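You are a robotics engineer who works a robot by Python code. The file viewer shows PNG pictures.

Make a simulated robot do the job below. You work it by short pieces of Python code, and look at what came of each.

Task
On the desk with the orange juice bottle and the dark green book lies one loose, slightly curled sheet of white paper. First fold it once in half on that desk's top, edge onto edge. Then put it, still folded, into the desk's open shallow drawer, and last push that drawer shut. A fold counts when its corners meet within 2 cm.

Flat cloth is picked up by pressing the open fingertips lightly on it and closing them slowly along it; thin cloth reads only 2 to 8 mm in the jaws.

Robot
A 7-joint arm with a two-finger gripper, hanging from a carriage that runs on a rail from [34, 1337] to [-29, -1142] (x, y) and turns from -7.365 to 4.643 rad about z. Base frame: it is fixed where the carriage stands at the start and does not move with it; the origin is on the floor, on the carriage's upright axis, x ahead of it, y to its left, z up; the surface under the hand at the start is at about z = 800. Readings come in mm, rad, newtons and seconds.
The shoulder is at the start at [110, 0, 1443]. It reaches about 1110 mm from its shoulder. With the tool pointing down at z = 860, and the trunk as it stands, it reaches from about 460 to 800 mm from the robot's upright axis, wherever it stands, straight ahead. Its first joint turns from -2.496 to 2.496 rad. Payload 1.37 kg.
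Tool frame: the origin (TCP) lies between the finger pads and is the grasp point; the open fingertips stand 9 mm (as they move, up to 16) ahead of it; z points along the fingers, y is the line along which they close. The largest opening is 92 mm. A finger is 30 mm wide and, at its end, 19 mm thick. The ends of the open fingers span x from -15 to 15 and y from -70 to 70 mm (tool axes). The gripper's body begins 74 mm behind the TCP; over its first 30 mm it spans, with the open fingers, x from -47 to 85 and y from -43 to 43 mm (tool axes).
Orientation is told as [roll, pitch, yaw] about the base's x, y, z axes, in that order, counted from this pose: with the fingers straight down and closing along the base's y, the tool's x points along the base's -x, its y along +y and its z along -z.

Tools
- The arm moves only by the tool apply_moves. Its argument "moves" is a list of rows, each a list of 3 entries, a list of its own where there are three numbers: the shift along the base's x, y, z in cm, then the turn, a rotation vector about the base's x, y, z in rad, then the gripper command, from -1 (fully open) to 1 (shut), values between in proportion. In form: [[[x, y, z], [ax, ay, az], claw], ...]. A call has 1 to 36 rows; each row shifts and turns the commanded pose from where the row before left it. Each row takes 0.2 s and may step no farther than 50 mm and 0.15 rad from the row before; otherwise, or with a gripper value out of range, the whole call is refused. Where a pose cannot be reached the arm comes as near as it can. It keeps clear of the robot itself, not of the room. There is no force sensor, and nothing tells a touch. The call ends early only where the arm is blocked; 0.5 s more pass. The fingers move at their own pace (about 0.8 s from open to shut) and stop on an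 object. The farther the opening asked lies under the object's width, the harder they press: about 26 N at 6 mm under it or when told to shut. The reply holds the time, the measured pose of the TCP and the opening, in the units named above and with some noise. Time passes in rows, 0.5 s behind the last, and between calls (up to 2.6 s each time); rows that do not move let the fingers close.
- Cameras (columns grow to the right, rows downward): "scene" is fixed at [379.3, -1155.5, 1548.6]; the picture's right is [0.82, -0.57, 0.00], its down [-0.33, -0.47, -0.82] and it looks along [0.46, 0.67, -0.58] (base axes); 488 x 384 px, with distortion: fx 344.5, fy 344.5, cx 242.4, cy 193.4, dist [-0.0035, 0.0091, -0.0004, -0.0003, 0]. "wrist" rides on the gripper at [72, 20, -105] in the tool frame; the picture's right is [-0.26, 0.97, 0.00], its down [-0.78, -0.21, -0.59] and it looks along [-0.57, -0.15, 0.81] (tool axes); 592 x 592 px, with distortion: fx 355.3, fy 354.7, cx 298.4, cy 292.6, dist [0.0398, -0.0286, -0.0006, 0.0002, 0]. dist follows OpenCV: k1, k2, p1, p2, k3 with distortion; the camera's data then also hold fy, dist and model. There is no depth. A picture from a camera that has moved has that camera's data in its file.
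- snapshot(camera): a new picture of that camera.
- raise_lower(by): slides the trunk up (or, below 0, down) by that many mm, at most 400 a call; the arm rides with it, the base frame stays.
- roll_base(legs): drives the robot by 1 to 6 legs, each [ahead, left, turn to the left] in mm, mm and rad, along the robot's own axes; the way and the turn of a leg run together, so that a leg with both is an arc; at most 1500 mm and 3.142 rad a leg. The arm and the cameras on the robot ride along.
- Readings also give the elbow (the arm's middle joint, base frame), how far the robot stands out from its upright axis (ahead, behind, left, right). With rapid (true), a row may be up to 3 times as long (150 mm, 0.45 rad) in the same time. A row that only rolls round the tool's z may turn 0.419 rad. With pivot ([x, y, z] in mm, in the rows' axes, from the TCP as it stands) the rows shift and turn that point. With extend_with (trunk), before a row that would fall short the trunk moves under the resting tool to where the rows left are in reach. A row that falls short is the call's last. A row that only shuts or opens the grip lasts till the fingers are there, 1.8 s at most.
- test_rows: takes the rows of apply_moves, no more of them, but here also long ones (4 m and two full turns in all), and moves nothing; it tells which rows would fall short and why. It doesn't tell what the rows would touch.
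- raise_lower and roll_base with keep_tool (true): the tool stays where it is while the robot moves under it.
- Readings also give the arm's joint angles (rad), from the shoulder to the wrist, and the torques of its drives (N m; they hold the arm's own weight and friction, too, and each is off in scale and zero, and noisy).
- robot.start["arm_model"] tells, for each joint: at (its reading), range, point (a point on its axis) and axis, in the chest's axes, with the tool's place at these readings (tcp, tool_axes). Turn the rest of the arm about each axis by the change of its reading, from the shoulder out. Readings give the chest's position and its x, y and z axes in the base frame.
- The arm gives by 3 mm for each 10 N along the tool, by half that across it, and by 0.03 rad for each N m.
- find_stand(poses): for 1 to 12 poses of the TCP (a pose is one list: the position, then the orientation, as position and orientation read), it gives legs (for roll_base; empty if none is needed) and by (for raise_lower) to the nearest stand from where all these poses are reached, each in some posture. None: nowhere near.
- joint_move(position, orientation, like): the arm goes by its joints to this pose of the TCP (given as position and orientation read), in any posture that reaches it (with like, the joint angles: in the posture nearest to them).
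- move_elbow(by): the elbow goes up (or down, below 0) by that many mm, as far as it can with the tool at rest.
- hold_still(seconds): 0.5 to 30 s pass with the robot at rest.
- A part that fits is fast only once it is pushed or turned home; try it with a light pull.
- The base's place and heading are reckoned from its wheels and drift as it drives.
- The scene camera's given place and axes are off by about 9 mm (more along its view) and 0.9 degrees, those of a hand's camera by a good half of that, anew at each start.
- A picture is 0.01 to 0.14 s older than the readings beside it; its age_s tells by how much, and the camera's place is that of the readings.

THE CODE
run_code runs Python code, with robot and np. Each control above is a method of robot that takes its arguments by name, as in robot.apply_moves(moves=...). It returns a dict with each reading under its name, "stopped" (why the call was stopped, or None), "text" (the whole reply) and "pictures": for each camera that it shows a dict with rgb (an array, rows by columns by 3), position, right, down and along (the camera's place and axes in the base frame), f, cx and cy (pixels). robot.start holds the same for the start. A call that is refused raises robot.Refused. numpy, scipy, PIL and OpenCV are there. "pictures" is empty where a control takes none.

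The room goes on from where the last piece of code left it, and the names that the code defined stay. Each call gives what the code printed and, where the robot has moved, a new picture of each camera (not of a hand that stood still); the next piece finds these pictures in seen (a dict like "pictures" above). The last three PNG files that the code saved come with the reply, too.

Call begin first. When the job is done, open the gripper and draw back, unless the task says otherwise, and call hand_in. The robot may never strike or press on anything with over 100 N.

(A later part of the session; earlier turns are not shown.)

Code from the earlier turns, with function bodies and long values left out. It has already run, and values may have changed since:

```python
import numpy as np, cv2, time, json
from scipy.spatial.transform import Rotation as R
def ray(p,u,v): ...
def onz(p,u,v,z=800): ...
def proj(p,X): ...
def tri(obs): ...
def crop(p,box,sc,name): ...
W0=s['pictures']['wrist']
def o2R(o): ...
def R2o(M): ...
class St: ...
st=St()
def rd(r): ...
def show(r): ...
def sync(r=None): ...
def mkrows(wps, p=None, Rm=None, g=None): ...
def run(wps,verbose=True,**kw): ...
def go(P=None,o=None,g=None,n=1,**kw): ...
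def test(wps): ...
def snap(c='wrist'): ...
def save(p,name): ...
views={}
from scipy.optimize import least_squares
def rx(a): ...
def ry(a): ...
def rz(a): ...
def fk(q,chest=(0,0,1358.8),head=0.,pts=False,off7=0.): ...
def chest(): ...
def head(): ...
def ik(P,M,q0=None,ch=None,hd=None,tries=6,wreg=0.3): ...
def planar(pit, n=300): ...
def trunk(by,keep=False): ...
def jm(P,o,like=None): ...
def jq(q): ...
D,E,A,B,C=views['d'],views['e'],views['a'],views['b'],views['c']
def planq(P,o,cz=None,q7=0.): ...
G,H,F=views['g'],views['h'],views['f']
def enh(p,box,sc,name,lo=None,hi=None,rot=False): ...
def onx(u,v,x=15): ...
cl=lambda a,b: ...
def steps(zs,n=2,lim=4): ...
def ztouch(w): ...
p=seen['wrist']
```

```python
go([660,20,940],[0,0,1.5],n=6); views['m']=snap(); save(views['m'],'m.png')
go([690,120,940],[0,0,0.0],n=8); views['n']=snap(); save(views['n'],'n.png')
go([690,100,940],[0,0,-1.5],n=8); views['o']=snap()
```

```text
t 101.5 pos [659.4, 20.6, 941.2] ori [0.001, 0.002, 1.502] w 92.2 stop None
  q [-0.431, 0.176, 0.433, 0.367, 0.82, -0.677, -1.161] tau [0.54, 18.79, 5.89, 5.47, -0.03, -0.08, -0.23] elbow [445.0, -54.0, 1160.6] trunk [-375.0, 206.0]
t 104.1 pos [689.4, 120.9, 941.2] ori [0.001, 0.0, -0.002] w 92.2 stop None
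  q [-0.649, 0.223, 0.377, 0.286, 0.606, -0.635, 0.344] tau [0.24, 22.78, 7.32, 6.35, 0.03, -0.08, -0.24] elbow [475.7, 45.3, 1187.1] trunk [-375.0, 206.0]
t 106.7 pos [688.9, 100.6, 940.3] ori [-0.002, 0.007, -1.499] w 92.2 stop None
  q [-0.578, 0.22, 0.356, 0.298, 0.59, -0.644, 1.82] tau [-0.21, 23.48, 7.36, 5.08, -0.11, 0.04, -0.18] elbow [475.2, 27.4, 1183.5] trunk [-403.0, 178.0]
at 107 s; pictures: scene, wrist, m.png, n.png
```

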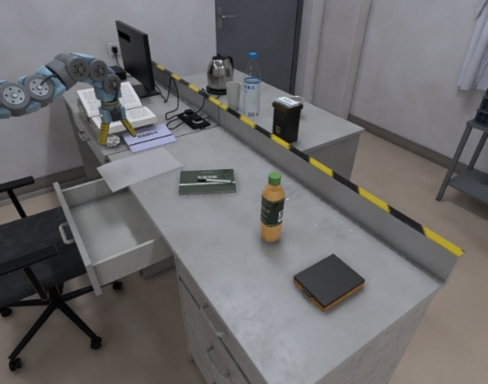

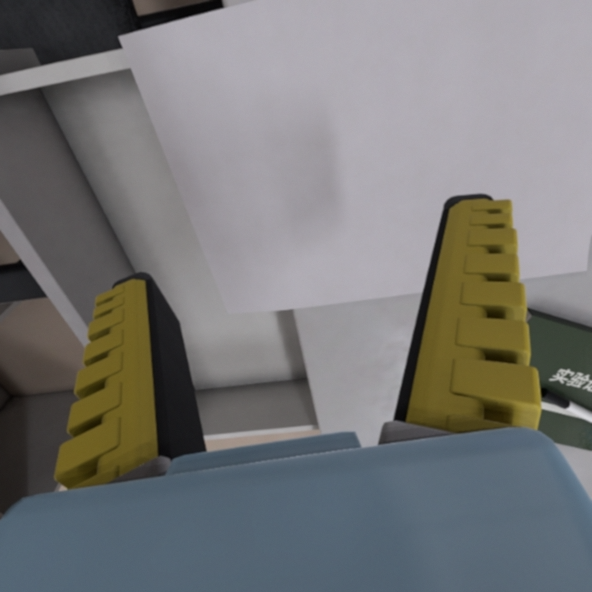

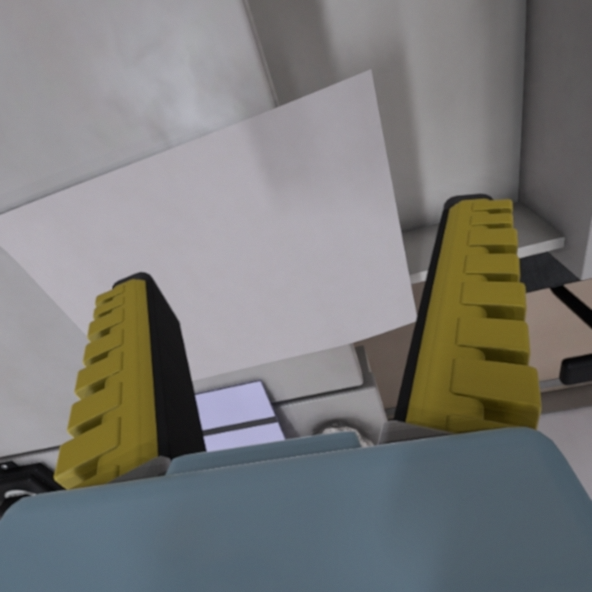

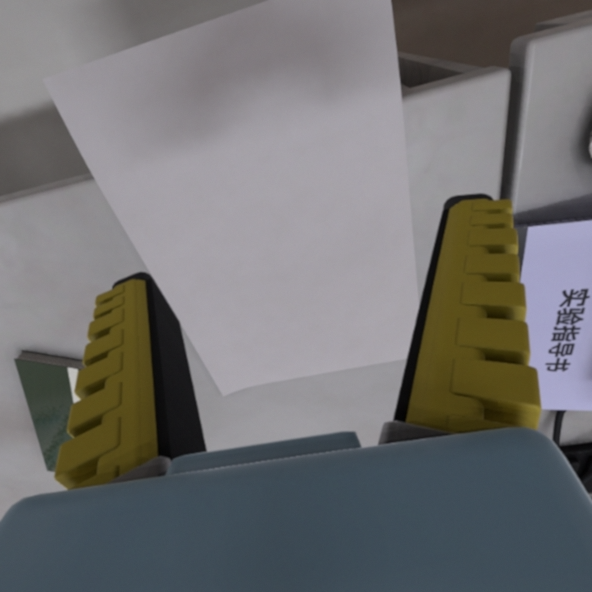

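```python
J,K_,L_,M_,N_,O_=[views[k] for k in 'jklmno']
tracks={'c1':[(W0,82,136),(A,181,180),(B,265,236),(C,291,281),(D,466,115),(G,123,169),(H,131,199)],
'c2':[(W0,328,62),(A,419,114),(B,474,185)],
'c3':[(W0,218,373),(A,277,390),(B,325,408),(F,304,209),(G,287,329),(H,280,282)],
'n1':[(L_,402,227),(M_,371,70),(N_,45,80),(O_,227,313)],
'n2':[(M_,416,320),(O_,118,37)],
'n3':[(J,222,376),(N_,223,395),(O_,588,270)],
'lil':[(W0,362,99),(A,446,146),(J,526,139),(N_,524,226),(M_,261,381)],
'gr':[(A,203,297),(B,269,330),(C,290,369),(F,213,54),(G,191,283),(H,192,262)]}
def refine(p,u,v):
    g=cv2.cvtColor(p['rgb'],cv2.COLOR_RGB2GRAY).astype(np.float32)
    c=cv2.cornerSubPix(g,np.array([[[u,v]]],np.float32),(5,5),(-1,-1),(3,30,0.01))[0,0]
    return (float(c[0]),float(c[1])) if np.hypot(c[0]-u,c[1]-v)<2.5 else (u,v)
tr={k:[(p,)+refine(p,u,v) for p,u,v in t] for k,t in tracks.items()}
def corr(p,x):
    Mc=np.array([p['right'],p['down'],p['along']]).T
    q=dict(p); q['position']=p['position']+Mc@x[:3]; M2=Mc@R.from_rotvec(x[3:6]).as_matrix()
    q['right'],q['down'],q['along']=M2.T; return q
X0=np.array([tri(t)[0] for t in tr.values()])
def res(x):
    X=x[6:].reshape(-1,3);o=[]
    for Xi,t in zip(X,tr.values()):
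        for p,u,v in t: o+=list((proj(corr(p,x),Xi)[0]-[u,v])/1.2)
    return np.r_[o,x[:3]/3,x[3:6]/0.006]
o=least_squares(res,np.r_[np.zeros(6),X0.ravel()]);CAL=o.x[:6]
print(CAL[:3],CAL[3:]*57.3,np.sqrt(np.mean(o.fun[:-6]**2))*1.2, np.sqrt(np.mean(res(np.r_[np.zeros(6),X0.ravel()])[:-6]**2))*1.2)
for k,a,b in zip(tr,o.x[6:].reshape(-1,3),X0): print(k,a,b)
```

```text
[ 0.263  6.065 -1.444] [ 0.88  -0.015  0.939] 8.566027928214428 9.288021241955452
c1 [732.557 -17.663 800.903] [732.675 -18.901 799.224]
c2 [735.359 192.693 803.254] [734.467 190.28  798.746]
c3 [1027.718  -20.592  805.141] [1029.823  -20.689  805.727]
n1 [599.197 -14.965 791.605] [599.933 -17.218 789.76 ]
n2 [603.215 192.931 795.342] [602.225 191.604 792.996]
n3 [896.584 -22.732 804.796] [895.833 -19.937 804.196]
lil [780.316 235.756 777.341] [762.571 217.249 811.829]
gr [858.488 -53.576 798.057] [860.39  -55.034 797.276]
at 107 s; pictures: none, as the robot has not moved
```

```python
tr['lil']=tr['lil'][:4]
X0=np.array([tri(t)[0] for t in tr.values()])
o=least_squares(res,np.r_[np.zeros(6),X0.ravel()],loss='soft_l1');CAL=o.x[:6]
print(CAL[:3],CAL[3:]*57.3,np.sqrt(np.mean(o.fun[:-6]**2))*1.2, np.sqrt(np.mean(res(np.r_[np.zeros(6),X0.ravel()])[:-6]**2))*1.2)
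for k,a,b in zip(tr,o.x[6:].reshape(-1,3),X0): print(k,a,b)
print((o.fun[:-6]*1.2).reshape(-1,2).round(1).tolist())
print(onz(corr(M_,CAL),261,381,803))
```

```text
[-0.039  0.151 -1.372] [ 0.173  0.261 -0.016] 10.00487144354731 10.874244933978126
c1 [732.744 -17.498 798.418] [732.675 -18.901 799.224]
c2 [733.08  192.056 799.799] [734.467 190.28  798.746]
c3 [1029.288  -18.237  805.107] [1029.823  -20.689  805.727]
n1 [599.135 -17.421 788.18 ] [599.933 -17.218 789.76 ]
n2 [600.25  193.387 790.215] [602.225 191.604 792.996]
n3 [903.128 -23.303 797.555] [895.833 -19.937 804.196]
lil [765.581 213.932 796.235] [750.464 208.792 843.915]
gr [859.701 -53.09  797.023] [860.39  -55.034 797.276]
[[0.5, 0.7], [2.4, -0.0], [-0.3, 0.5], [0.0, 0.2], [-0.7, -0.2], [-1.6, -0.6], [0.4, 0.5], [-0.1, -0.1], [1.0, -0.2], [-1.1, 0.4], [0.1, 0.1], [1.5, -0.6], [-0.5, -0.6], [0.0, 0.4], [-0.6, 0.5], [0.1, 0.2], [-0.4, 1.0], [0.0, -0.5], [-0.7, -0.5], [0.6, -1.1], [1.4, 0.2], [0.7, -0.1], [0.4, 0.6], [-1.1, 0.0], [-0.3, -0.5], [1.6, -0.1], [1.2, -1.3], [-0.4, -0.2], [-83.2, 6.6], [1.8, -0.2], [-0.2, 0.1], [-0.2, 0.3], [-0.8, -0.0], [-0.1, -0.1], [0.4, 0.1]]
[764.833 210.729 803.   ]
at 107 s; pictures: none, as the robot has not moved
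```

```python
tr['lil']=tr['lil'][:3]+[(M_,261,381)]
X0=np.array([tri(t)[0] for t in tr.values()])
o=least_squares(res,np.r_[np.zeros(6),X0.ravel()],loss='soft_l1');CAL=o.x[:6]
print(CAL[:3],CAL[3:]*57.3,np.sqrt(np.mean(o.fun[:-6]**2))*1.2, np.sqrt(np.mean(res(np.r_[np.zeros(6),X0.ravel()])[:-6]**2))*1.2)
for k,a,b in zip(tr,o.x[6:].reshape(-1,3),X0): print(k,a,b)
print((o.fun[:-6]*1.2).reshape(-1,2).round(1).tolist())
cw=lambda p:corr(p,CAL)
enh(L_,(150,190,430,350),4,'l1.png',90,190)
enh(O_,(200,250,592,340),3,'o1.png',90,190)
```

```text
[ 0.483  0.775 -1.509] [ 0.24   0.198 -0.068] 0.6767101881320133 1.1908669879391796
c1 [732.791 -17.406 798.903] [732.675 -18.901 799.224]
c2 [733.175 192.142 799.829] [734.467 190.28  798.746]
c3 [1029.34   -18.216  805.206] [1029.823  -20.689  805.727]
n1 [599.201 -17.329 788.821] [599.933 -17.218 789.76 ]
n2 [600.257 193.244 790.572] [602.225 191.604 792.996]
n3 [902.401 -22.576 798.655] [895.833 -19.937 804.196]
lil [764.38  211.682 801.85 ] [764.923 209.019 804.002]
gr [859.637 -52.998 797.428] [860.39  -55.034 797.276]
[[0.6, 0.6], [2.5, -0.1], [-0.3, 0.5], [0.0, 0.3], [-0.7, -0.2], [-1.8, -0.6], [0.4, 0.5], [-0.1, -0.1], [1.0, -0.3], [-1.1, 0.4], [0.0, 0.0], [1.4, -0.6], [-0.5, -0.5], [0.1, 0.4], [-0.6, 0.5], [0.1, 0.1], [-0.5, 1.1], [-0.2, -0.5], [-0.8, -0.6], [0.3, -1.0], [1.3, 0.2], [0.6, -0.1], [0.4, 0.5], [-1.0, 0.1], [-0.3, -0.5], [-0.6, -0.0], [0.5, -0.4], [0.2, 0.8], [0.6, -0.6], [1.7, -0.3], [-0.2, 0.1], [-0.3, 0.4], [-0.7, -0.0], [-0.2, -0.2], [0.4, 0.1]]
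at 107 s; pictures: l1.png, o1.png
```

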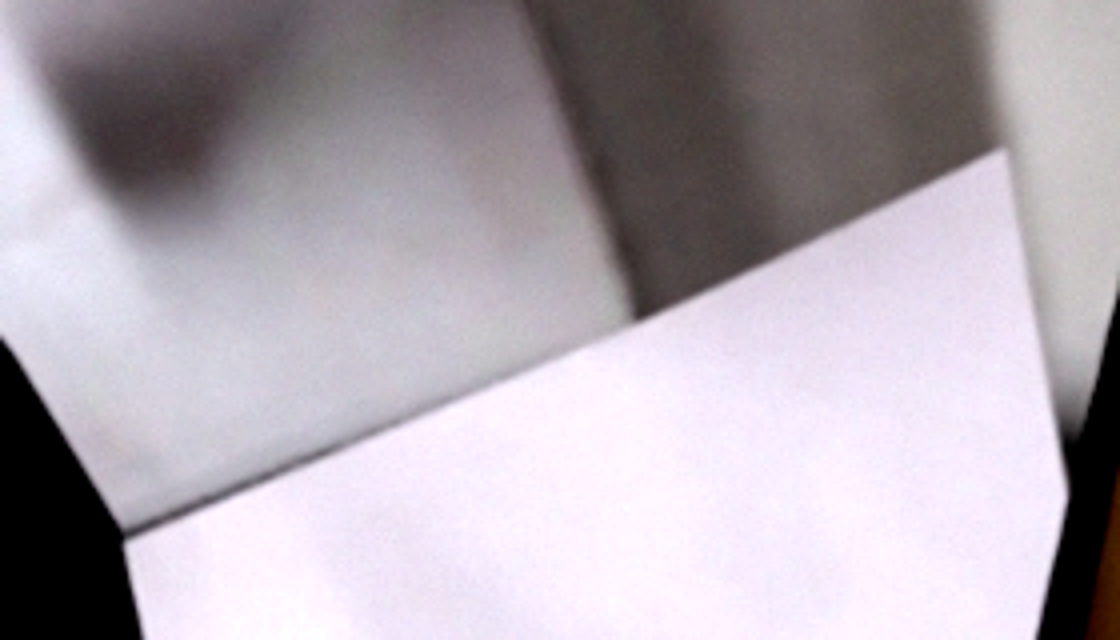

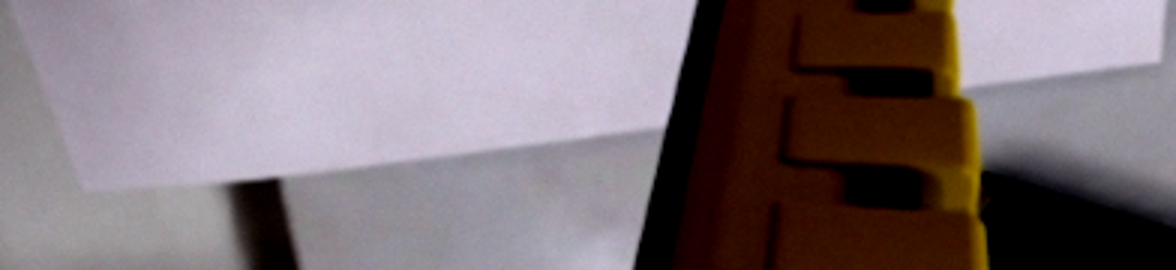

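```python
go([720,88,880],[0,0,0],n=6)
def chest_to(z,keep=True):
    d=z-chest()[2]
    if abs(d)>4: trunk(d,keep)
chest_to(1400)
go([720,88,816],n=4); go([720,88,808],n=3)
go([755,88,808],n=8)
go([755,88,830],n=3)
go([770,88,900],n=4)
chest_to(1440)
go([745,80,960],n=4)
views['p']=snap()
```

```text
t 109.4 pos [718.6, 88.3, 881.7] ori [-0.005, 0.002, 0.002] w 92.2 stop None
  q [-0.557, 0.271, 0.283, 0.187, 0.374, -0.548, 0.15] tau [-0.41, 23.47, 5.89, 4.61, -0.08, 0.07, -0.13] elbow [493.8, 57.8, 1174.9] trunk [-395.0, 186.0]
t 111.3 pos [718.9, 88.2, 881.4] ori [0.001, 0.002, -0.003] w 92.2 stop None
  q [-0.517, 0.262, 0.312, 0.274, 0.463, -0.651, 0.229] tau [-1.27, 23.03, 5.45, 6.59, -0.14, -0.06, -0.2] elbow [500.1, 33.8, 1119.4] trunk [-317.0, 264.0]
t 112.5 pos [719.4, 89.9, 817.3] ori [0.003, 0.006, -0.001] w 92.2 stop None
  q [-0.543, 0.267, 0.288, 0.211, 0.394, -0.576, 0.169] tau [0.13, 25.04, 6.16, 4.64, -0.03, -0.05, -0.14] elbow [497.1, 50.7, 1097.7] trunk [-317.0, 264.0]
t 113.3 pos [720.8, 89.1, 811.1] ori [0.001, 0.004, -0.002] w 92.2 stop None
  q [-0.543, 0.267, 0.284, 0.206, 0.387, -0.567, 0.166] tau [0.43, 16.2, 3.59, -1.83, -0.06, 0.14, -0.25] elbow [495.7, 53.7, 1094.5] trunk [-317.0, 264.0]
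t 115.3 pos [753.7, 89.3, 810.9] ori [0.0, 0.003, -0.001] w 92.2 stop None
  q [-0.52, 0.358, 0.25, 0.082, 0.232, -0.485, 0.049] tau [-0.25, 16.79, 3.19, -0.06, 0.02, 0.82, -0.17] elbow [537.2, 80.2, 1135.2] trunk [-317.0, 264.0]
t 116.4 pos [754.7, 88.5, 830.4] ori [0.0, 0.005, -0.003] w 92.2 stop None
  q [-0.543, 0.339, 0.272, 0.124, 0.278, -0.527, 0.072] tau [-0.61, 27.64, 4.95, 8.33, -0.08, 0.12, -0.25] elbow [531.1, 71.1, 1137.7] trunk [-317.0, 264.0]
t 117.6 pos [769.7, 87.7, 900.1] ori [0.001, 0.003, -0.001] w 92.2 stop None
  q [-0.543, 0.36, 0.288, 0.152, 0.267, -0.585, 0.072] tau [0.61, 27.26, 4.61, 8.24, -0.1, -0.07, -0.18] elbow [541.6, 71.7, 1172.1] trunk [-317.0, 264.0]
t 118.8 pos [769.4, 87.4, 900.6] ori [0.0, 0.005, -0.003] w 92.2 stop None
  q [-0.541, 0.377, 0.272, 0.094, 0.223, -0.524, 0.038] tau [-0.2, 28.87, 3.59, 4.14, -0.16, 0.33, -0.21] elbow [548.2, 80.0, 1209.2] trunk [-356.0, 225.0]
t 120.1 pos [747.2, 81.1, 959.0] ori [0.001, 0.003, -0.001] w 92.2 stop None
  q [-0.766, 0.33, 0.459, 0.168, 0.471, -0.611, 0.066] tau [0.34, 20.08, 8.12, 5.98, -0.12, -0.05, -0.34] elbow [519.1, 64.2, 1216.7] trunk [-356.0, 225.0]
at 120 s; pictures: scene, wrist
```

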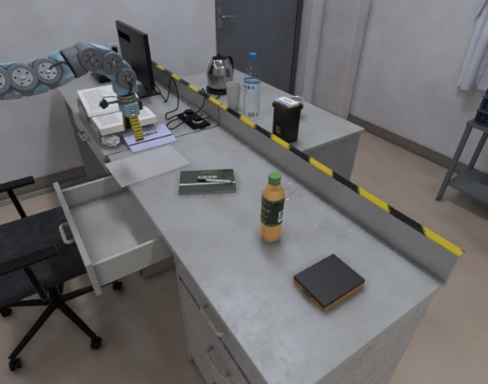

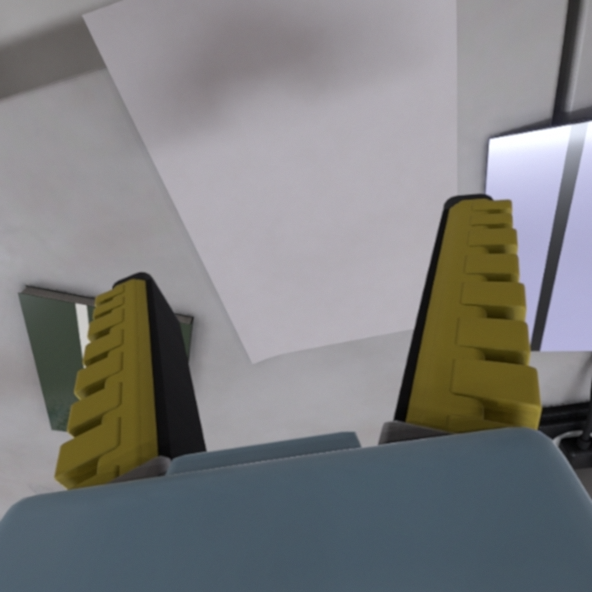

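```python
def planar_q(P,o,q7=None):
    q0=[-np.arctan2(P[1]-chest()[1],P[0]-110),0.3,0,0.25,0,-0.6,-(o[2] if q7 is None else -q7)]
    return ik(np.array(P,float),o,q0=q0,tries=1,wreg=0.0)
q,e=planar_q([780,60,960],[0,0,1.57]);print(q,e)
jm([780,60,960],[0,0,1.57],q)
views['q']=snap(); save(views['q'],'q.png')
go([780,110,960],[0,0,1.57],n=3,g=1); go(n=2)
views['r']=snap()
```

```text
[-0.09   0.349 -0.001  0.219 -0.001 -0.641 -1.48 ] 3.252583738242806e-13
t 122.8 pos [780.3, 59.7, 960.7] ori [0.002, -0.005, 1.57] w 92.2 stop None
  q [-0.236, 0.353, 0.112, 0.209, 0.119, -0.635, -1.489] tau [-0.4, 29.31, 1.04, 9.41, -0.17, -0.1, -0.21] elbow [553.8, 40.3, 1202.6] trunk [-356.0, 225.0]
t 123.9 pos [780.8, 109.6, 959.0] ori [0.001, -0.001, 1.568] w 0.0 stop None
  q [-0.276, 0.365, 0.086, 0.19, 0.084, -0.623, -1.419] tau [0.23, 30.13, -0.55, 7.5, 0.0, -0.04, -0.16] elbow [554.7, 75.9, 1211.7] trunk [-354.0, 227.0]
t 124.3 pos [780.5, 109.7, 958.9] ori [0.001, -0.003, 1.568] w 0.0 stop None
  q [-0.276, 0.365, 0.086, 0.192, 0.084, -0.623, -1.419] tau [-0.21, 30.58, 0.62, 7.23, -0.1, -0.01, -0.19] elbow [554.7, 75.9, 1211.7] trunk [-354.0, 227.0]
at 124 s; pictures: scene, wrist, q.png
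```

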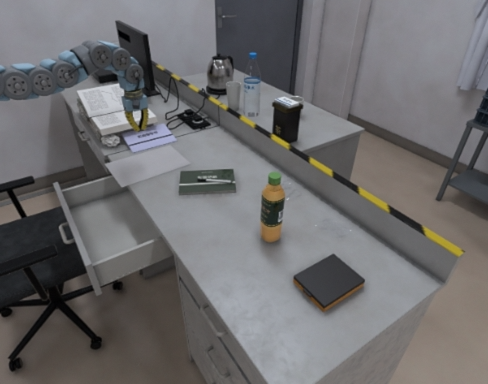

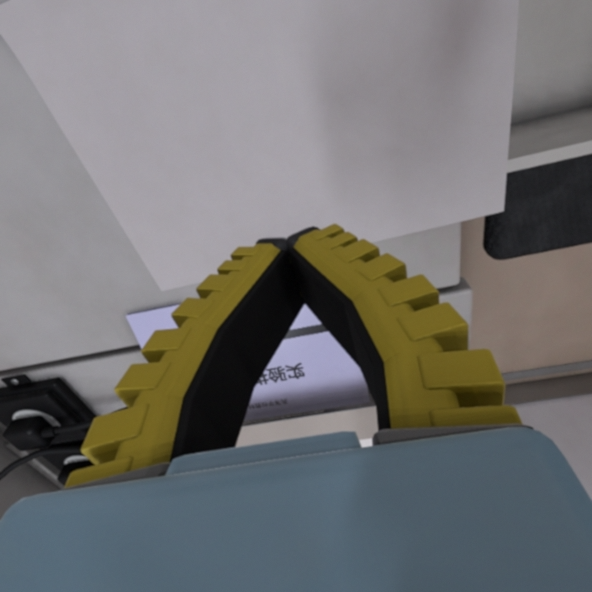

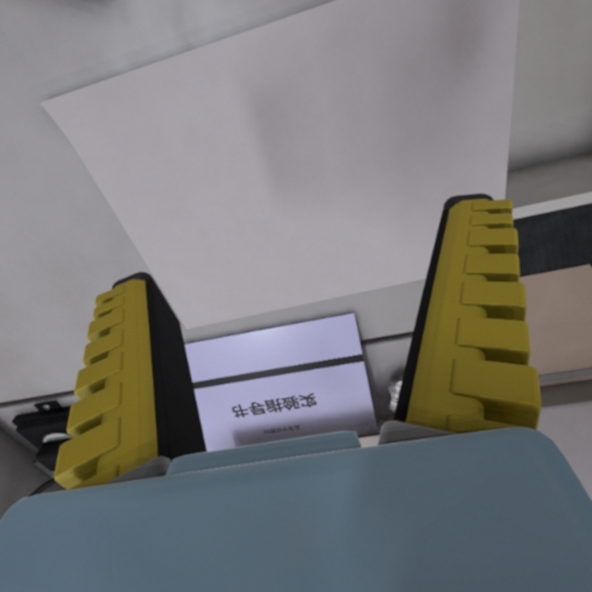

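```python
Pp,Q,Rr=[cw(views[k]) for k in 'pqr']
def pt(p,u,v,z): return onz(p,*refine(p,u,v),z).round(1)
print('near -y',pt(Pp,82,16,800))
print('far -y',pt(Pp,254,363,805),pt(Q,41,103,805),tri([(Pp,)+refine(Pp,254,363),(Q,)+refine(Q,41,103)]))
print('far +y',pt(Q,187,328,802),pt(Rr,162,290,802))
print('near +y',pt(Rr,504,211,800))
print('near edge',onz(Q,519,0,800),onz(Q,507,180,800),onz(Rr,519,0,800),onz(Rr,509,150,800))
print('far edge',onz(Q,100,190,801),onz(Q,140,255,801),onz(Rr,60,113,801),onz(Pp,340,341,801))
print('lilac',pt(Q,354,313,802),pt(Pp,488,138,802))
```

```text
near -y [632.7 -17.5 800. ]
far -y [930.5 -16.8 805. ] [931.  -19.5 805. ] (array([934.816, -19.312, 799.969]), [0.5, 0.5])
far +y [926.8 186.8 802. ] [929.8 188.4 802. ]
near +y [633.7 191.1 800. ]
near edge [632.406   6.974 800.   ] [631.97 115.64 800.  ] [633.211  57.476 800.   ] [633.132 143.721 800.   ]
far edge [929.245  42.541 801.   ] [929.396 100.888 801.   ] [924.386  39.292 801.   ] [926.338  77.884 801.   ]
lilac [764.1 210.4 802. ] [764.5 213.5 802. ]
at 124 s; pictures: none, as the robot has not moved
```

```python
YAW=np.pi/2
def g_of(w): return float(np.clip(1-2*w/92.3,-1,1))
go([781,86,880],[0,0,YAW],g=-1,n=5)
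chest_to(1345)
go([781,86,816],n=4)
go([781,86,808.5],n=3)
ims=[]
def closeto(ws,dz=-0.3,xy=None,hold=1):
    wp=[]
    xy=st.p[:2] if xy is None else xy
    for w in ws:
        wp.append(([xy[0],xy[1],ztouch(w)+dz],None,g_of(w),1))
        if hold: wp.append((None,None,None,hold))
    return run(wp)
closeto([88,84,80,76])
views['s']=snap()
crop(snap('scene'),(90,110,210,210),8,'sc.png')
```

```text
t 125.8 pos [780.0, 86.3, 880.6] ori [0.0, -0.001, 1.57] w 92.2 stop None
  q [-0.246, 0.384, 0.079, 0.091, 0.065, -0.508, -1.47] tau [-0.97, 31.95, 0.4, 3.87, -0.16, 0.35, -0.07] elbow [566.9, 63.6, 1193.7] trunk [-354.0, 227.0]
t 127.9 pos [781.7, 85.9, 880.5] ori [-0.001, -0.002, 1.57] w 92.2 stop None
  q [-0.276, 0.361, 0.113, 0.206, 0.113, -0.639, -1.454] tau [0.02, 29.15, 1.34, 7.1, -0.17, -0.04, -0.22] elbow [557.4, 61.1, 1123.7] trunk [-262.0, 319.0]
t 129.1 pos [782.1, 85.5, 816.6] ori [0.0, -0.001, 1.57] w 92.2 stop None
  q [-0.271, 0.37, 0.099, 0.136, 0.089, -0.553, -1.47] tau [-0.6, 30.26, 0.65, 3.05, -0.01, 0.12, -0.1] elbow [556.5, 64.3, 1105.2] trunk [-262.0, 319.0]
t 129.9 pos [780.7, 85.3, 810.7] ori [-0.001, -0.001, 1.57] w 92.2 stop None
  q [-0.269, 0.37, 0.098, 0.129, 0.087, -0.546, -1.47] tau [0.15, 18.25, -0.83, 0.09, -0.22, 0.31, -0.18] elbow [555.7, 63.5, 1103.4] trunk [-262.0, 319.0]
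t 131.7 pos [781.7, 86.8, 816.4] ori [-0.001, -0.001, 1.57] w 75.0 stop None
  q [-0.269, 0.37, 0.098, 0.136, 0.087, -0.553, -1.468] tau [-0.54, 20.89, 0.13, 1.45, -0.18, 0.1, -0.32] elbow [557.7, 63.2, 1106.7] trunk [-262.0, 319.0]
at 132 s; pictures: scene, wrist, sc.png
```

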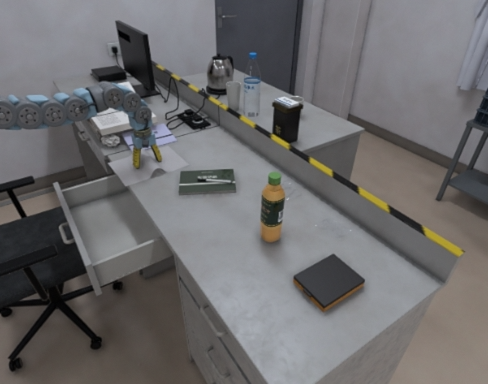

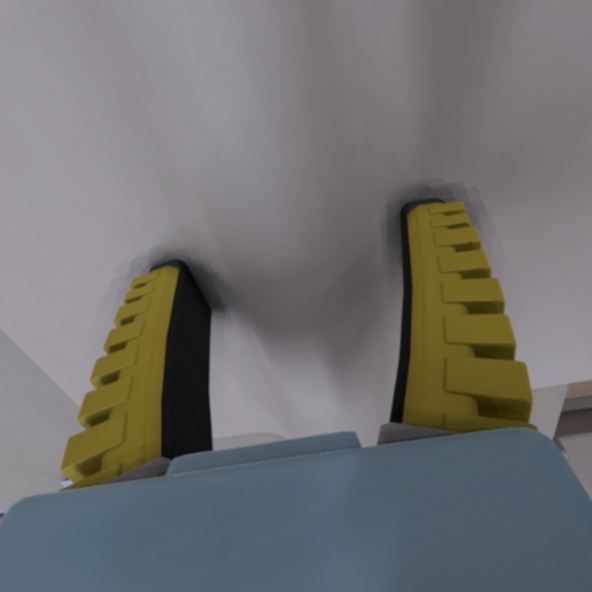

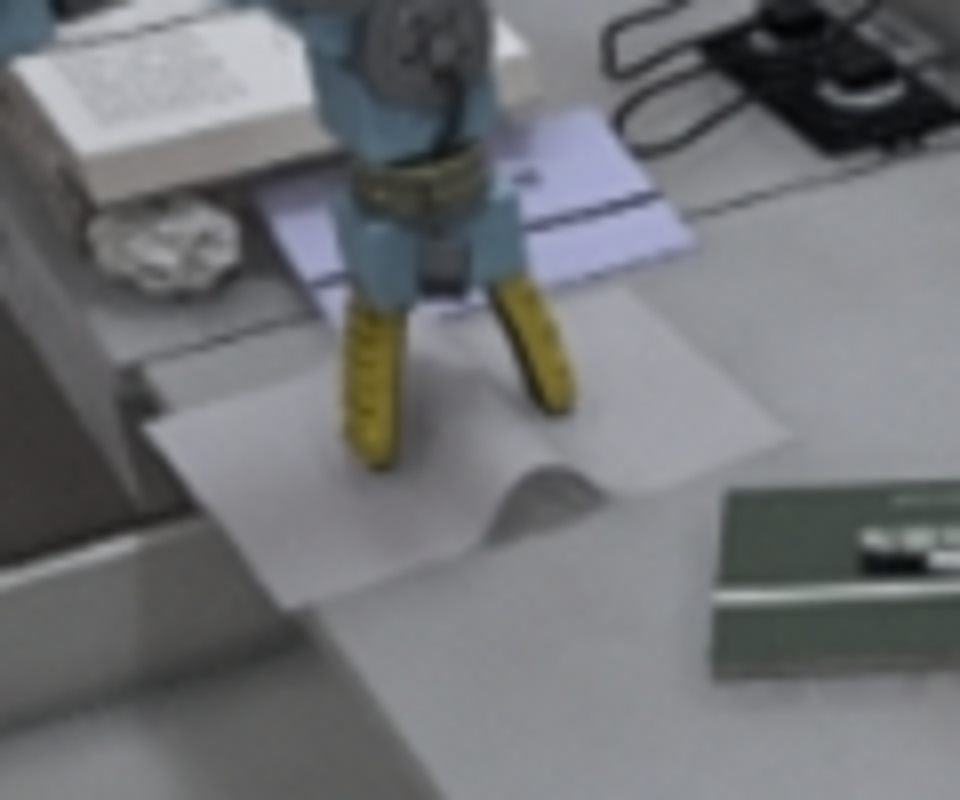

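```python
closeto([72,68,64,60,56],dz=0.3)
views['t']=snap()
def avgsnap(c='scene',n=4):
    ps=[snap(c) for i in range(n)]; p=dict(ps[0]); p['rgb']=np.mean([a['rgb'].astype(float) for a in ps],0).round().astype(np.uint8); return p
enh(avgsnap(),(100,120,200,195),10,'sc.png',40,190)
enh(views['t'],(0,0,592,470),2,'w.png',50,180)
```

```text
t 134.7 pos [781.1, 87.2, 817.3] ori [-0.001, -0.001, 1.57] w 54.9 stop None
  q [-0.271, 0.367, 0.098, 0.141, 0.089, -0.559, -1.464] tau [-0.28, 28.59, 0.42, 6.21, -0.09, -0.08, -0.29] elbow [555.9, 61.7, 1102.1] trunk [-262.0, 319.0]
at 135 s; pictures: scene, wrist, sc.png, w.png
```

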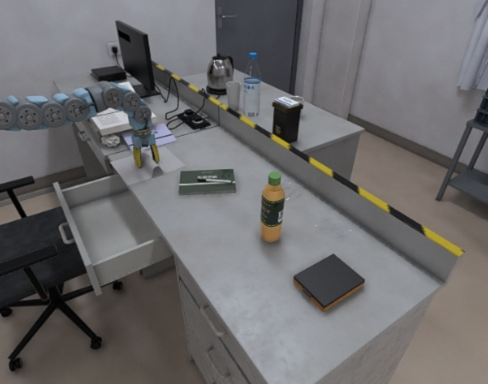

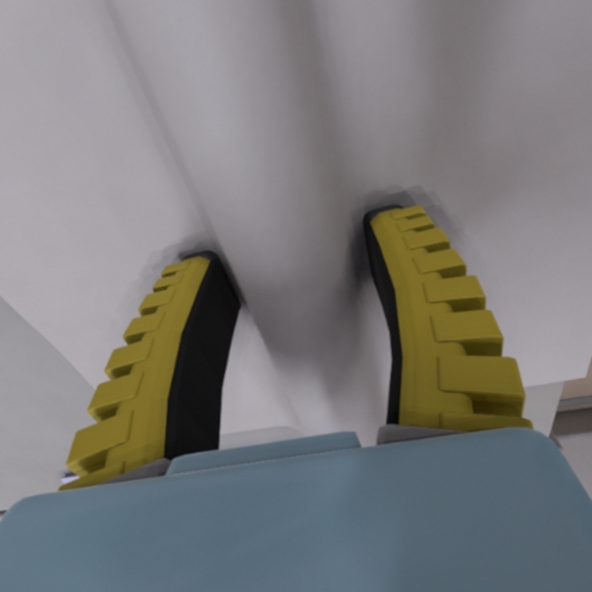

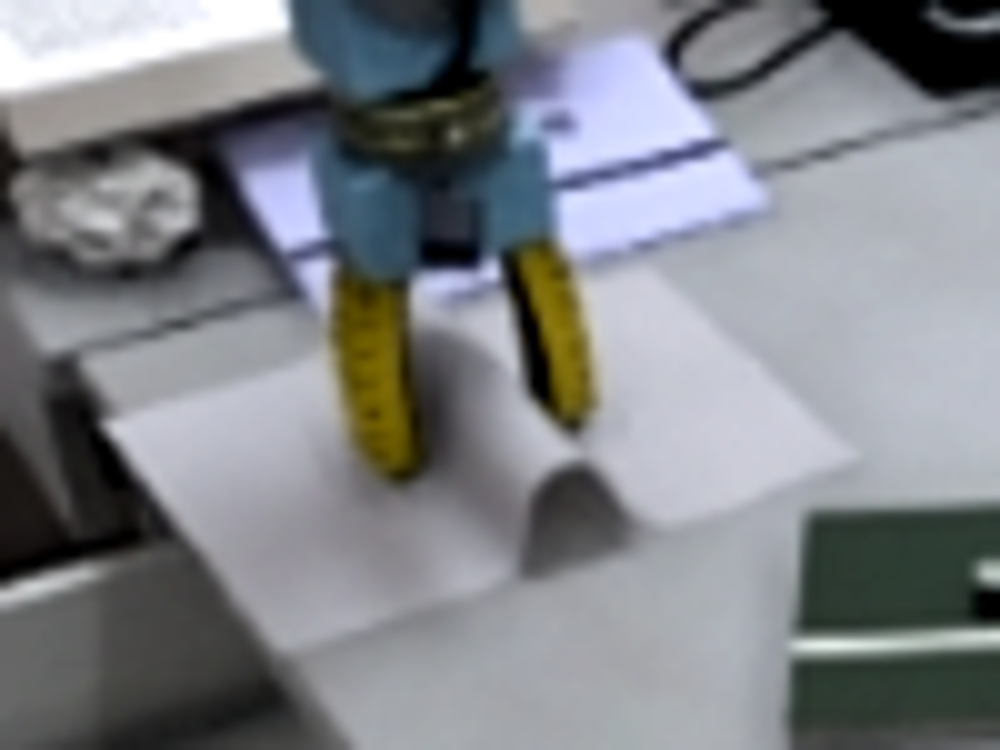

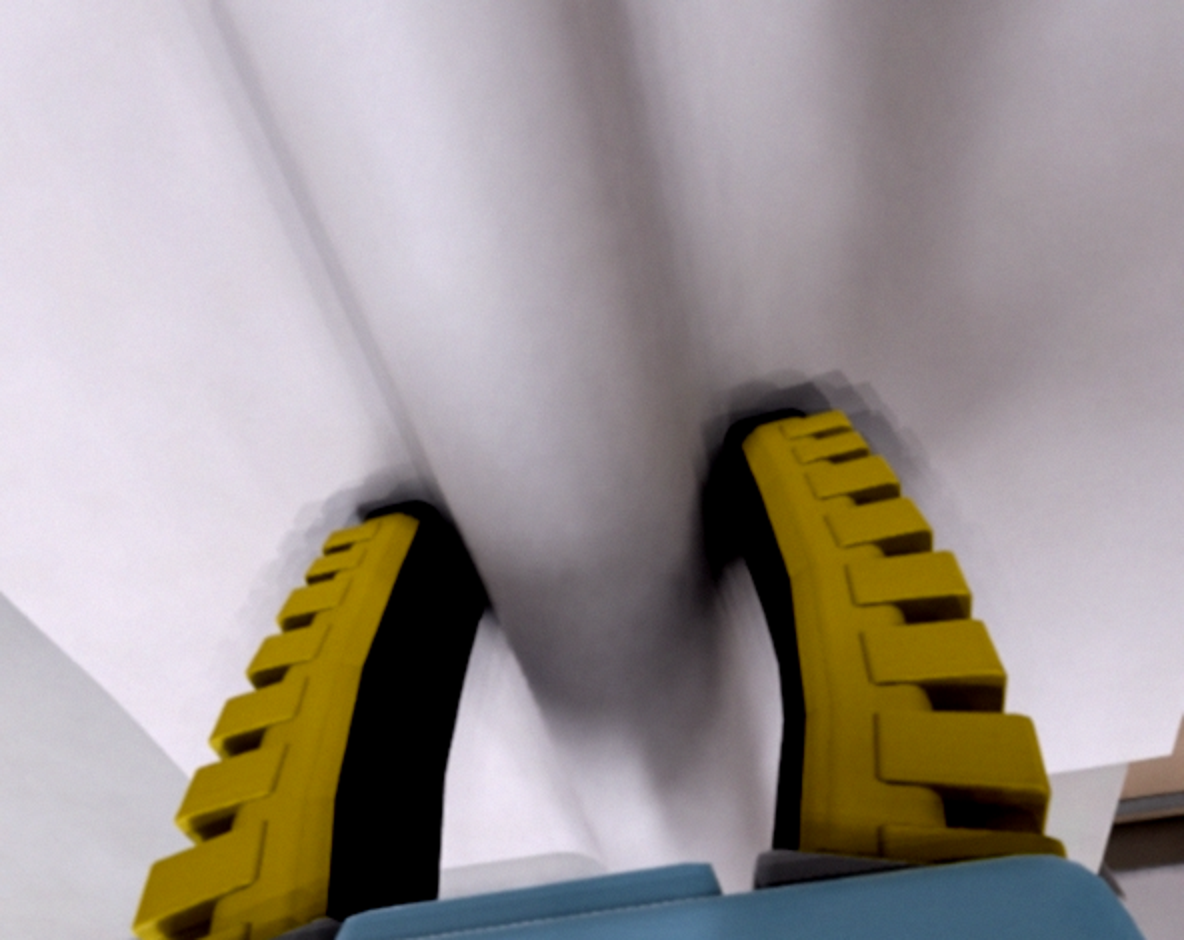

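```python
closeto([62,68,74,80,86,92.3],dz=1.2,hold=0)
go([781,86,840],n=4)
go([790,70,890],n=4)
enh(avgsnap(),(100,120,200,195),10,'sc.png',40,190)
chest_to(1400)
go([780,60,940],n=4,g=g_of(36))
views['u']=snap()
```

```text
t 136.8 pos [781.9, 85.8, 811.4] ori [-0.001, -0.001, 1.57] w 92.1 stop None
  q [-0.269, 0.368, 0.096, 0.133, 0.087, -0.55, -1.468] tau [-0.83, 26.9, 0.28, 4.79, -0.13, -0.15, -0.15] elbow [556.5, 63.7, 1103.8] trunk [-262.0, 319.0]
t 137.9 pos [781.3, 87.9, 840.0] ori [-0.001, 0.001, 1.567] w 92.1 stop None
  q [-0.267, 0.361, 0.099, 0.171, 0.094, -0.592, -1.459] tau [-0.31, 29.86, 1.0, 9.12, -0.23, -0.01, -0.16] elbow [556.9, 63.7, 1106.7] trunk [-262.0, 319.0]
t 139.2 pos [790.5, 70.5, 889.8] ori [0.0, 0.001, 1.567] w 92.1 stop None
  q [-0.25, 0.375, 0.108, 0.192, 0.099, -0.634, -1.485] tau [-1.06, 29.79, 0.58, 8.79, -0.19, -0.23, -0.23] elbow [565.4, 50.8, 1138.8] trunk [-262.0, 319.0]
t 140.5 pos [790.7, 70.1, 889.8] ori [0.002, 0.0, 1.568] w 92.1 stop None
  q [-0.26, 0.38, 0.11, 0.14, 0.093, -0.571, -1.497] tau [-0.36, 31.48, 0.66, 4.45, 0.01, 0.42, -0.2] elbow [562.7, 49.7, 1172.1] trunk [-316.0, 265.0]
t 141.9 pos [780.3, 59.7, 939.8] ori [0.004, 0.002, 1.568] w 37.2 stop None
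  q [-0.246, 0.358, 0.12, 0.22, 0.122, -0.656, -1.487] tau [-1.21, 29.2, 1.09, 7.96, -0.09, 0.07, -0.21] elbow [555.2, 43.3, 1173.3] trunk [-316.0, 265.0]
at 142 s; pictures: scene, wrist, sc.png
```

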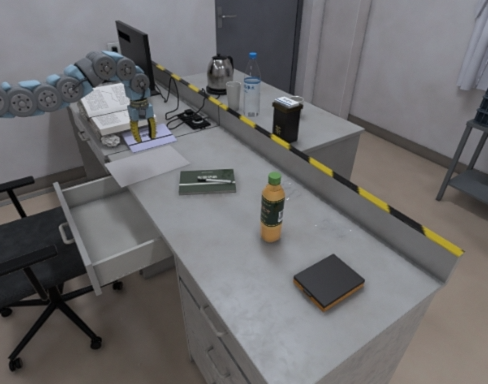

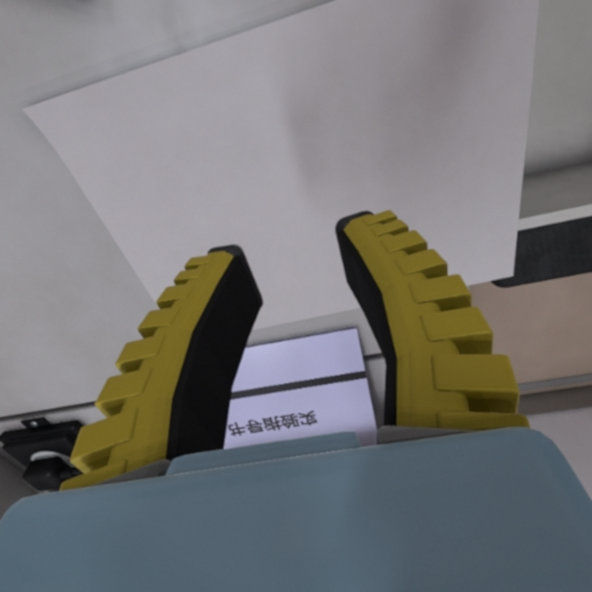

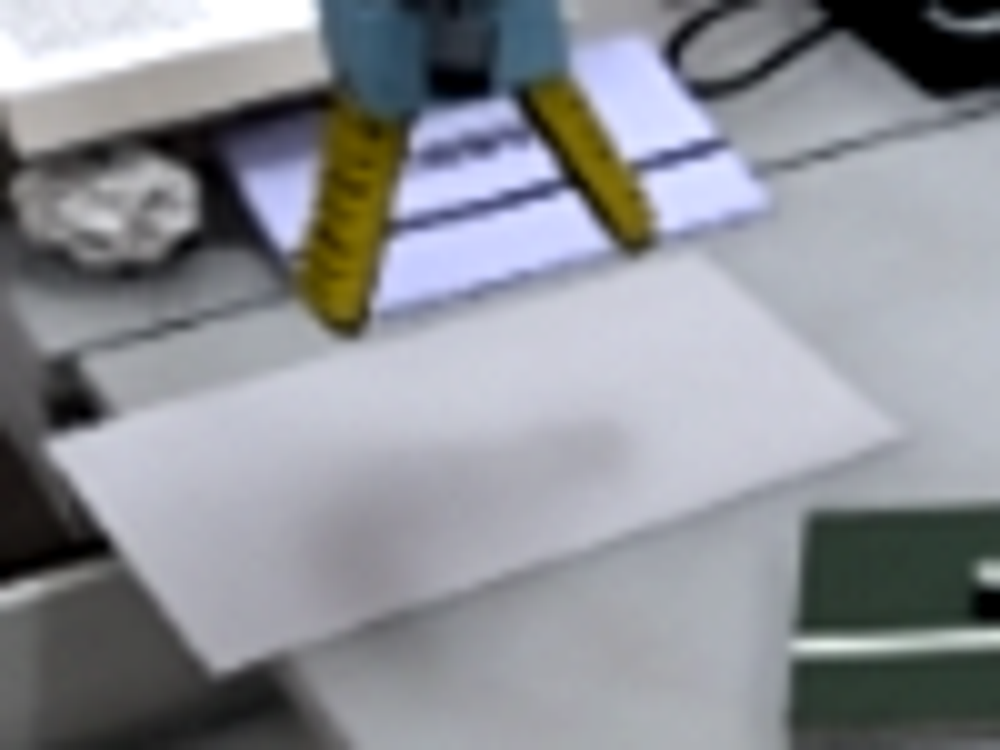

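```python
U=cw(views['u'])
a=pt(U,22,108,805);b=pt(U,514,276,800);print(a,b,onz(U,538,0,800),onz(U,525,160,800),onz(U,100,222,801),onz(U,150,295,801))
```

```text
[929.  -18.1 805. ] [631.2 191.3 800. ] [631.482   9.106 800.   ] [630.777  95.902 800.   ] [928.791  59.882 801.   ] [926.843 129.336 801.   ]
at 142 s; pictures: none, as the robot has not moved
```

```python
XM=779.7
go([XM,86,870],n=4)
chest_to(1345)
go([XM,86,824],n=4)
go([XM,86,ztouch(37)-0.3],n=3)
closeto([32,28,24,20],dz=-0.3)
views['v']=snap()
enh(avgsnap(),(100,120,200,195),10,'sc.png',40,190)
enh(views['v'],(0,0,592,470),2,'w.png',50,180)
```

```text
t 143.2 pos [779.2, 86.6, 869.4] ori [0.002, 0.0, 1.568] w 37.2 stop None
  q [-0.264, 0.363, 0.096, 0.152, 0.089, -0.569, -1.464] tau [-0.37, 33.2, 0.5, 5.35, 0.01, 0.06, -0.25] elbow [554.7, 59.1, 1153.2] trunk [-316.0, 265.0]
t 144.6 pos [780.4, 86.0, 870.2] ori [-0.003, -0.001, 1.571] w 37.2 stop None
  q [-0.262, 0.356, 0.101, 0.202, 0.103, -0.628, -1.452] tau [0.04, 30.49, 1.16, 8.78, -0.2, -0.1, -0.28] elbow [556.0, 59.2, 1118.3] trunk [-264.0, 317.0]
t 145.8 pos [781.2, 86.8, 824.8] ori [-0.001, 0.0, 1.569] w 37.2 stop None
  q [-0.26, 0.365, 0.093, 0.148, 0.086, -0.565, -1.464] tau [-0.04, 30.84, 0.57, 4.8, -0.08, 0.15, -0.16] elbow [555.3, 59.7, 1110.6] trunk [-264.0, 317.0]
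t 146.9 pos [781.0, 86.2, 817.4] ori [-0.003, -0.001, 1.569] w 35.4 stop None
  q [-0.258, 0.367, 0.091, 0.14, 0.084, -0.553, -1.466] tau [-0.19, 23.91, 0.41, 2.55, -0.24, -0.14, -0.2] elbow [558.2, 63.0, 1105.9] trunk [-264.0, 317.0]
t 149.5 pos [781.8, 86.7, 815.5] ori [-0.001, 0.0, 1.569] w 19.4 stop None
  q [-0.258, 0.367, 0.089, 0.138, 0.082, -0.553, -1.464] tau [-0.34, 23.53, -0.66, 2.49, -0.13, 0.09, -0.2] elbow [560.7, 64.3, 1107.1] trunk [-264.0, 317.0]
at 150 s; pictures: scene, wrist, sc.png, w.png
```

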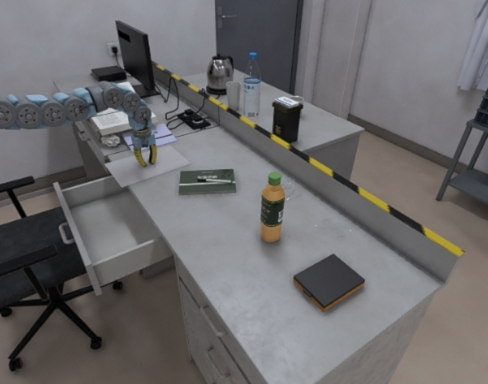

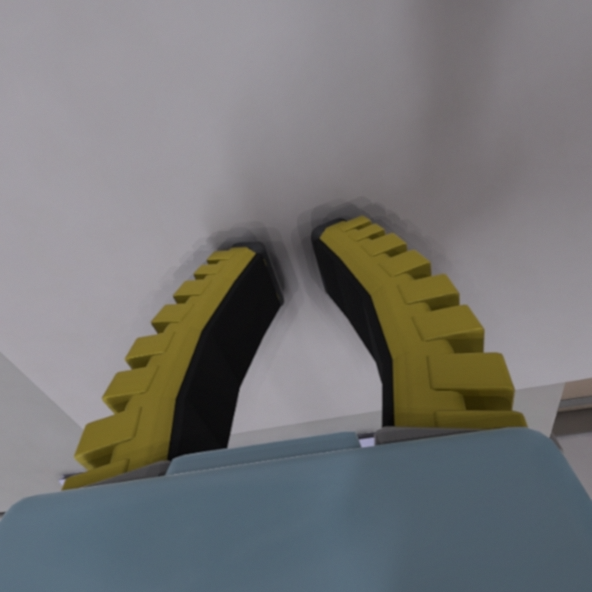

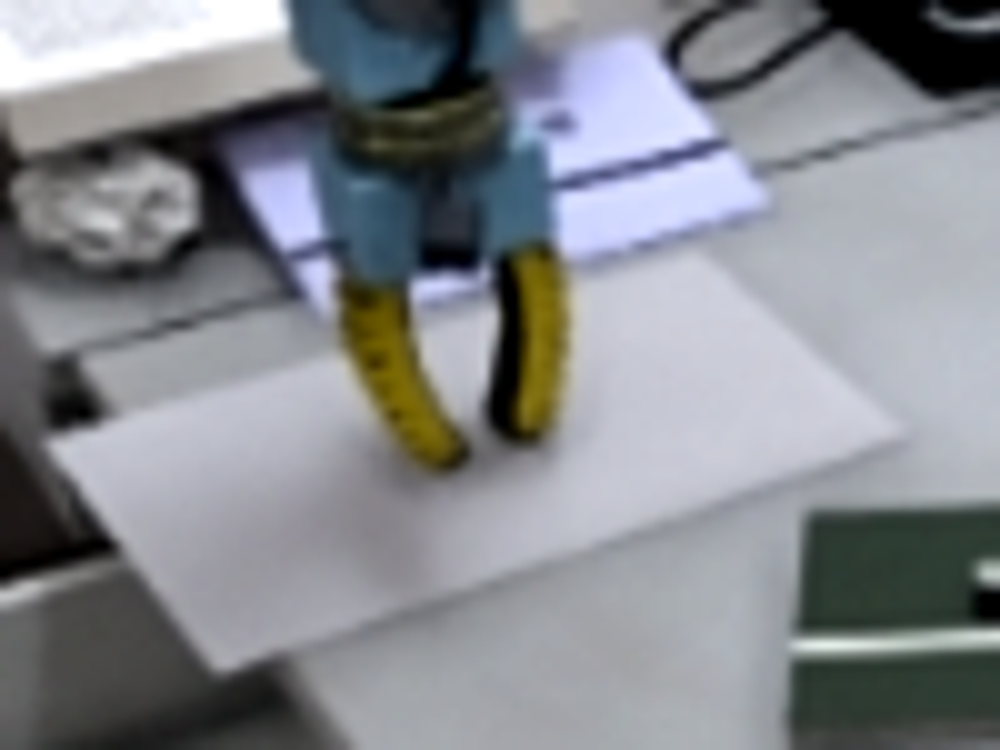

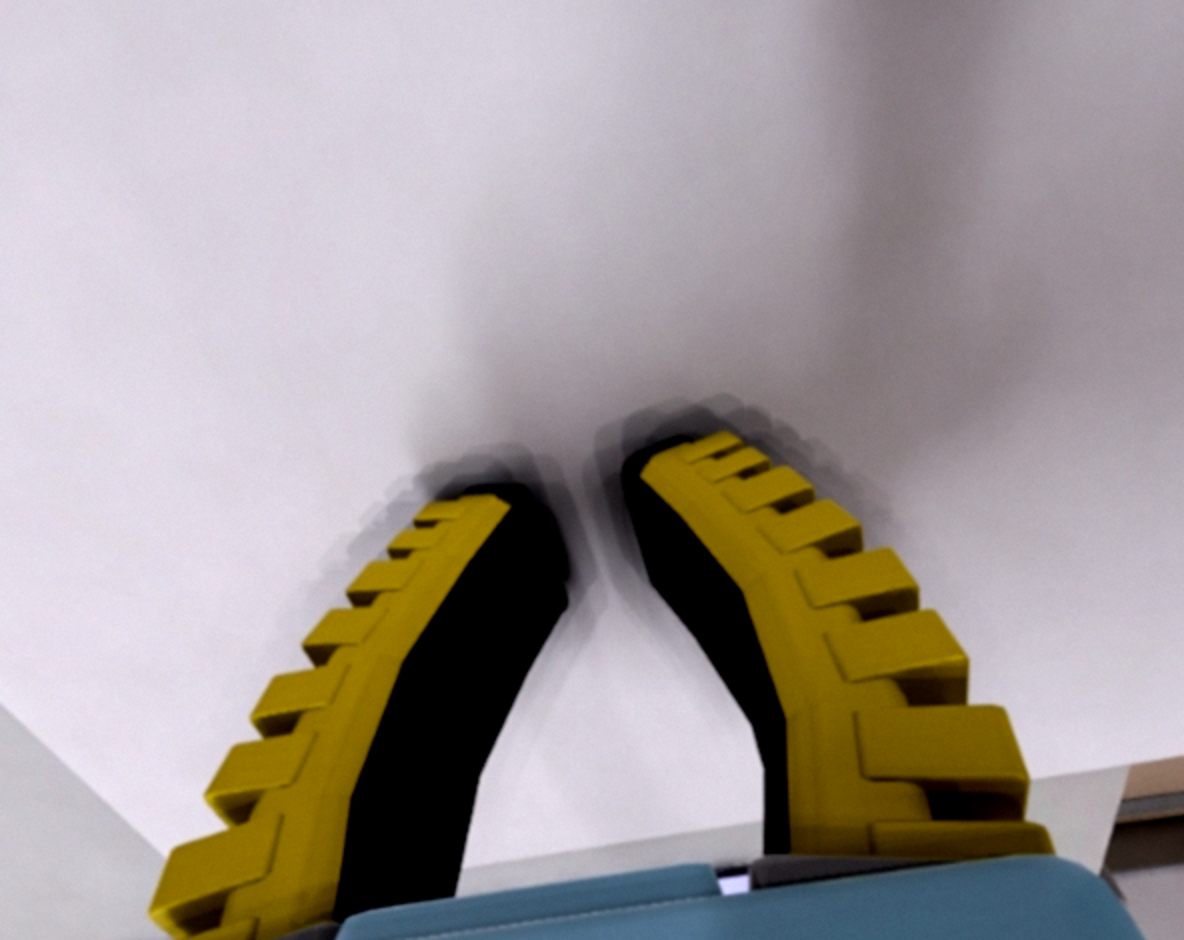

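```python
go([XM-1,86,826],n=2)
go(g=g_of(42),n=2); go(n=1)
go([XM-1,86,ztouch(42)-2.5],n=3)
closeto([38,34,30,26],dz=-2.7)
views['v']=snap()
enh(avgsnap(),(100,120,200,195),10,'sc.png',40,190)
```

```text
t 150.5 pos [777.6, 85.6, 825.3] ori [0.001, 0.0, 1.569] w 21.1 stop None
  q [-0.257, 0.358, 0.091, 0.161, 0.087, -0.576, -1.461] tau [-1.03, 30.53, -0.01, 7.64, -0.12, -0.07, -0.17] elbow [551.9, 59.9, 1105.4] trunk [-264.0, 317.0]
t 151.6 pos [778.8, 86.0, 826.5] ori [0.001, 0.0, 1.569] w 42.7 stop None
  q [-0.257, 0.358, 0.091, 0.161, 0.087, -0.576, -1.461] tau [-0.46, 29.93, 0.26, 7.5, -0.05, 0.07, -0.19] elbow [551.9, 59.9, 1105.4] trunk [-264.0, 317.0]
t 151.8 pos [778.9, 86.1, 826.5] ori [0.001, 0.0, 1.569] w 42.7 stop None
  q [-0.257, 0.358, 0.091, 0.161, 0.087, -0.576, -1.461] tau [0.08, 30.0, 0.11, 7.61, -0.02, 0.06, -0.24] elbow [551.9, 59.9, 1105.4] trunk [-264.0, 317.0]
t 153.3 pos [781.2, 85.9, 817.3] ori [-0.001, -0.001, 1.568] w 42.7 stop None
  q [-0.255, 0.361, 0.089, 0.147, 0.084, -0.559, -1.463] tau [-0.53, 19.06, 0.29, 0.03, -0.2, 0.1, -0.28] elbow [553.7, 59.1, 1103.7] trunk [-264.0, 317.0]
t 156.0 pos [782.4, 86.5, 814.9] ori [-0.003, -0.001, 1.568] w 26.8 stop None
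  q [-0.255, 0.365, 0.089, 0.141, 0.082, -0.555, -1.464] tau [0.26, 15.78, 0.52, -3.24, -0.17, -1.03, -0.25] elbow [554.6, 60.8, 1105.5] trunk [-264.0, 317.0]
at 156 s; pictures: scene, wrist, sc.png
```

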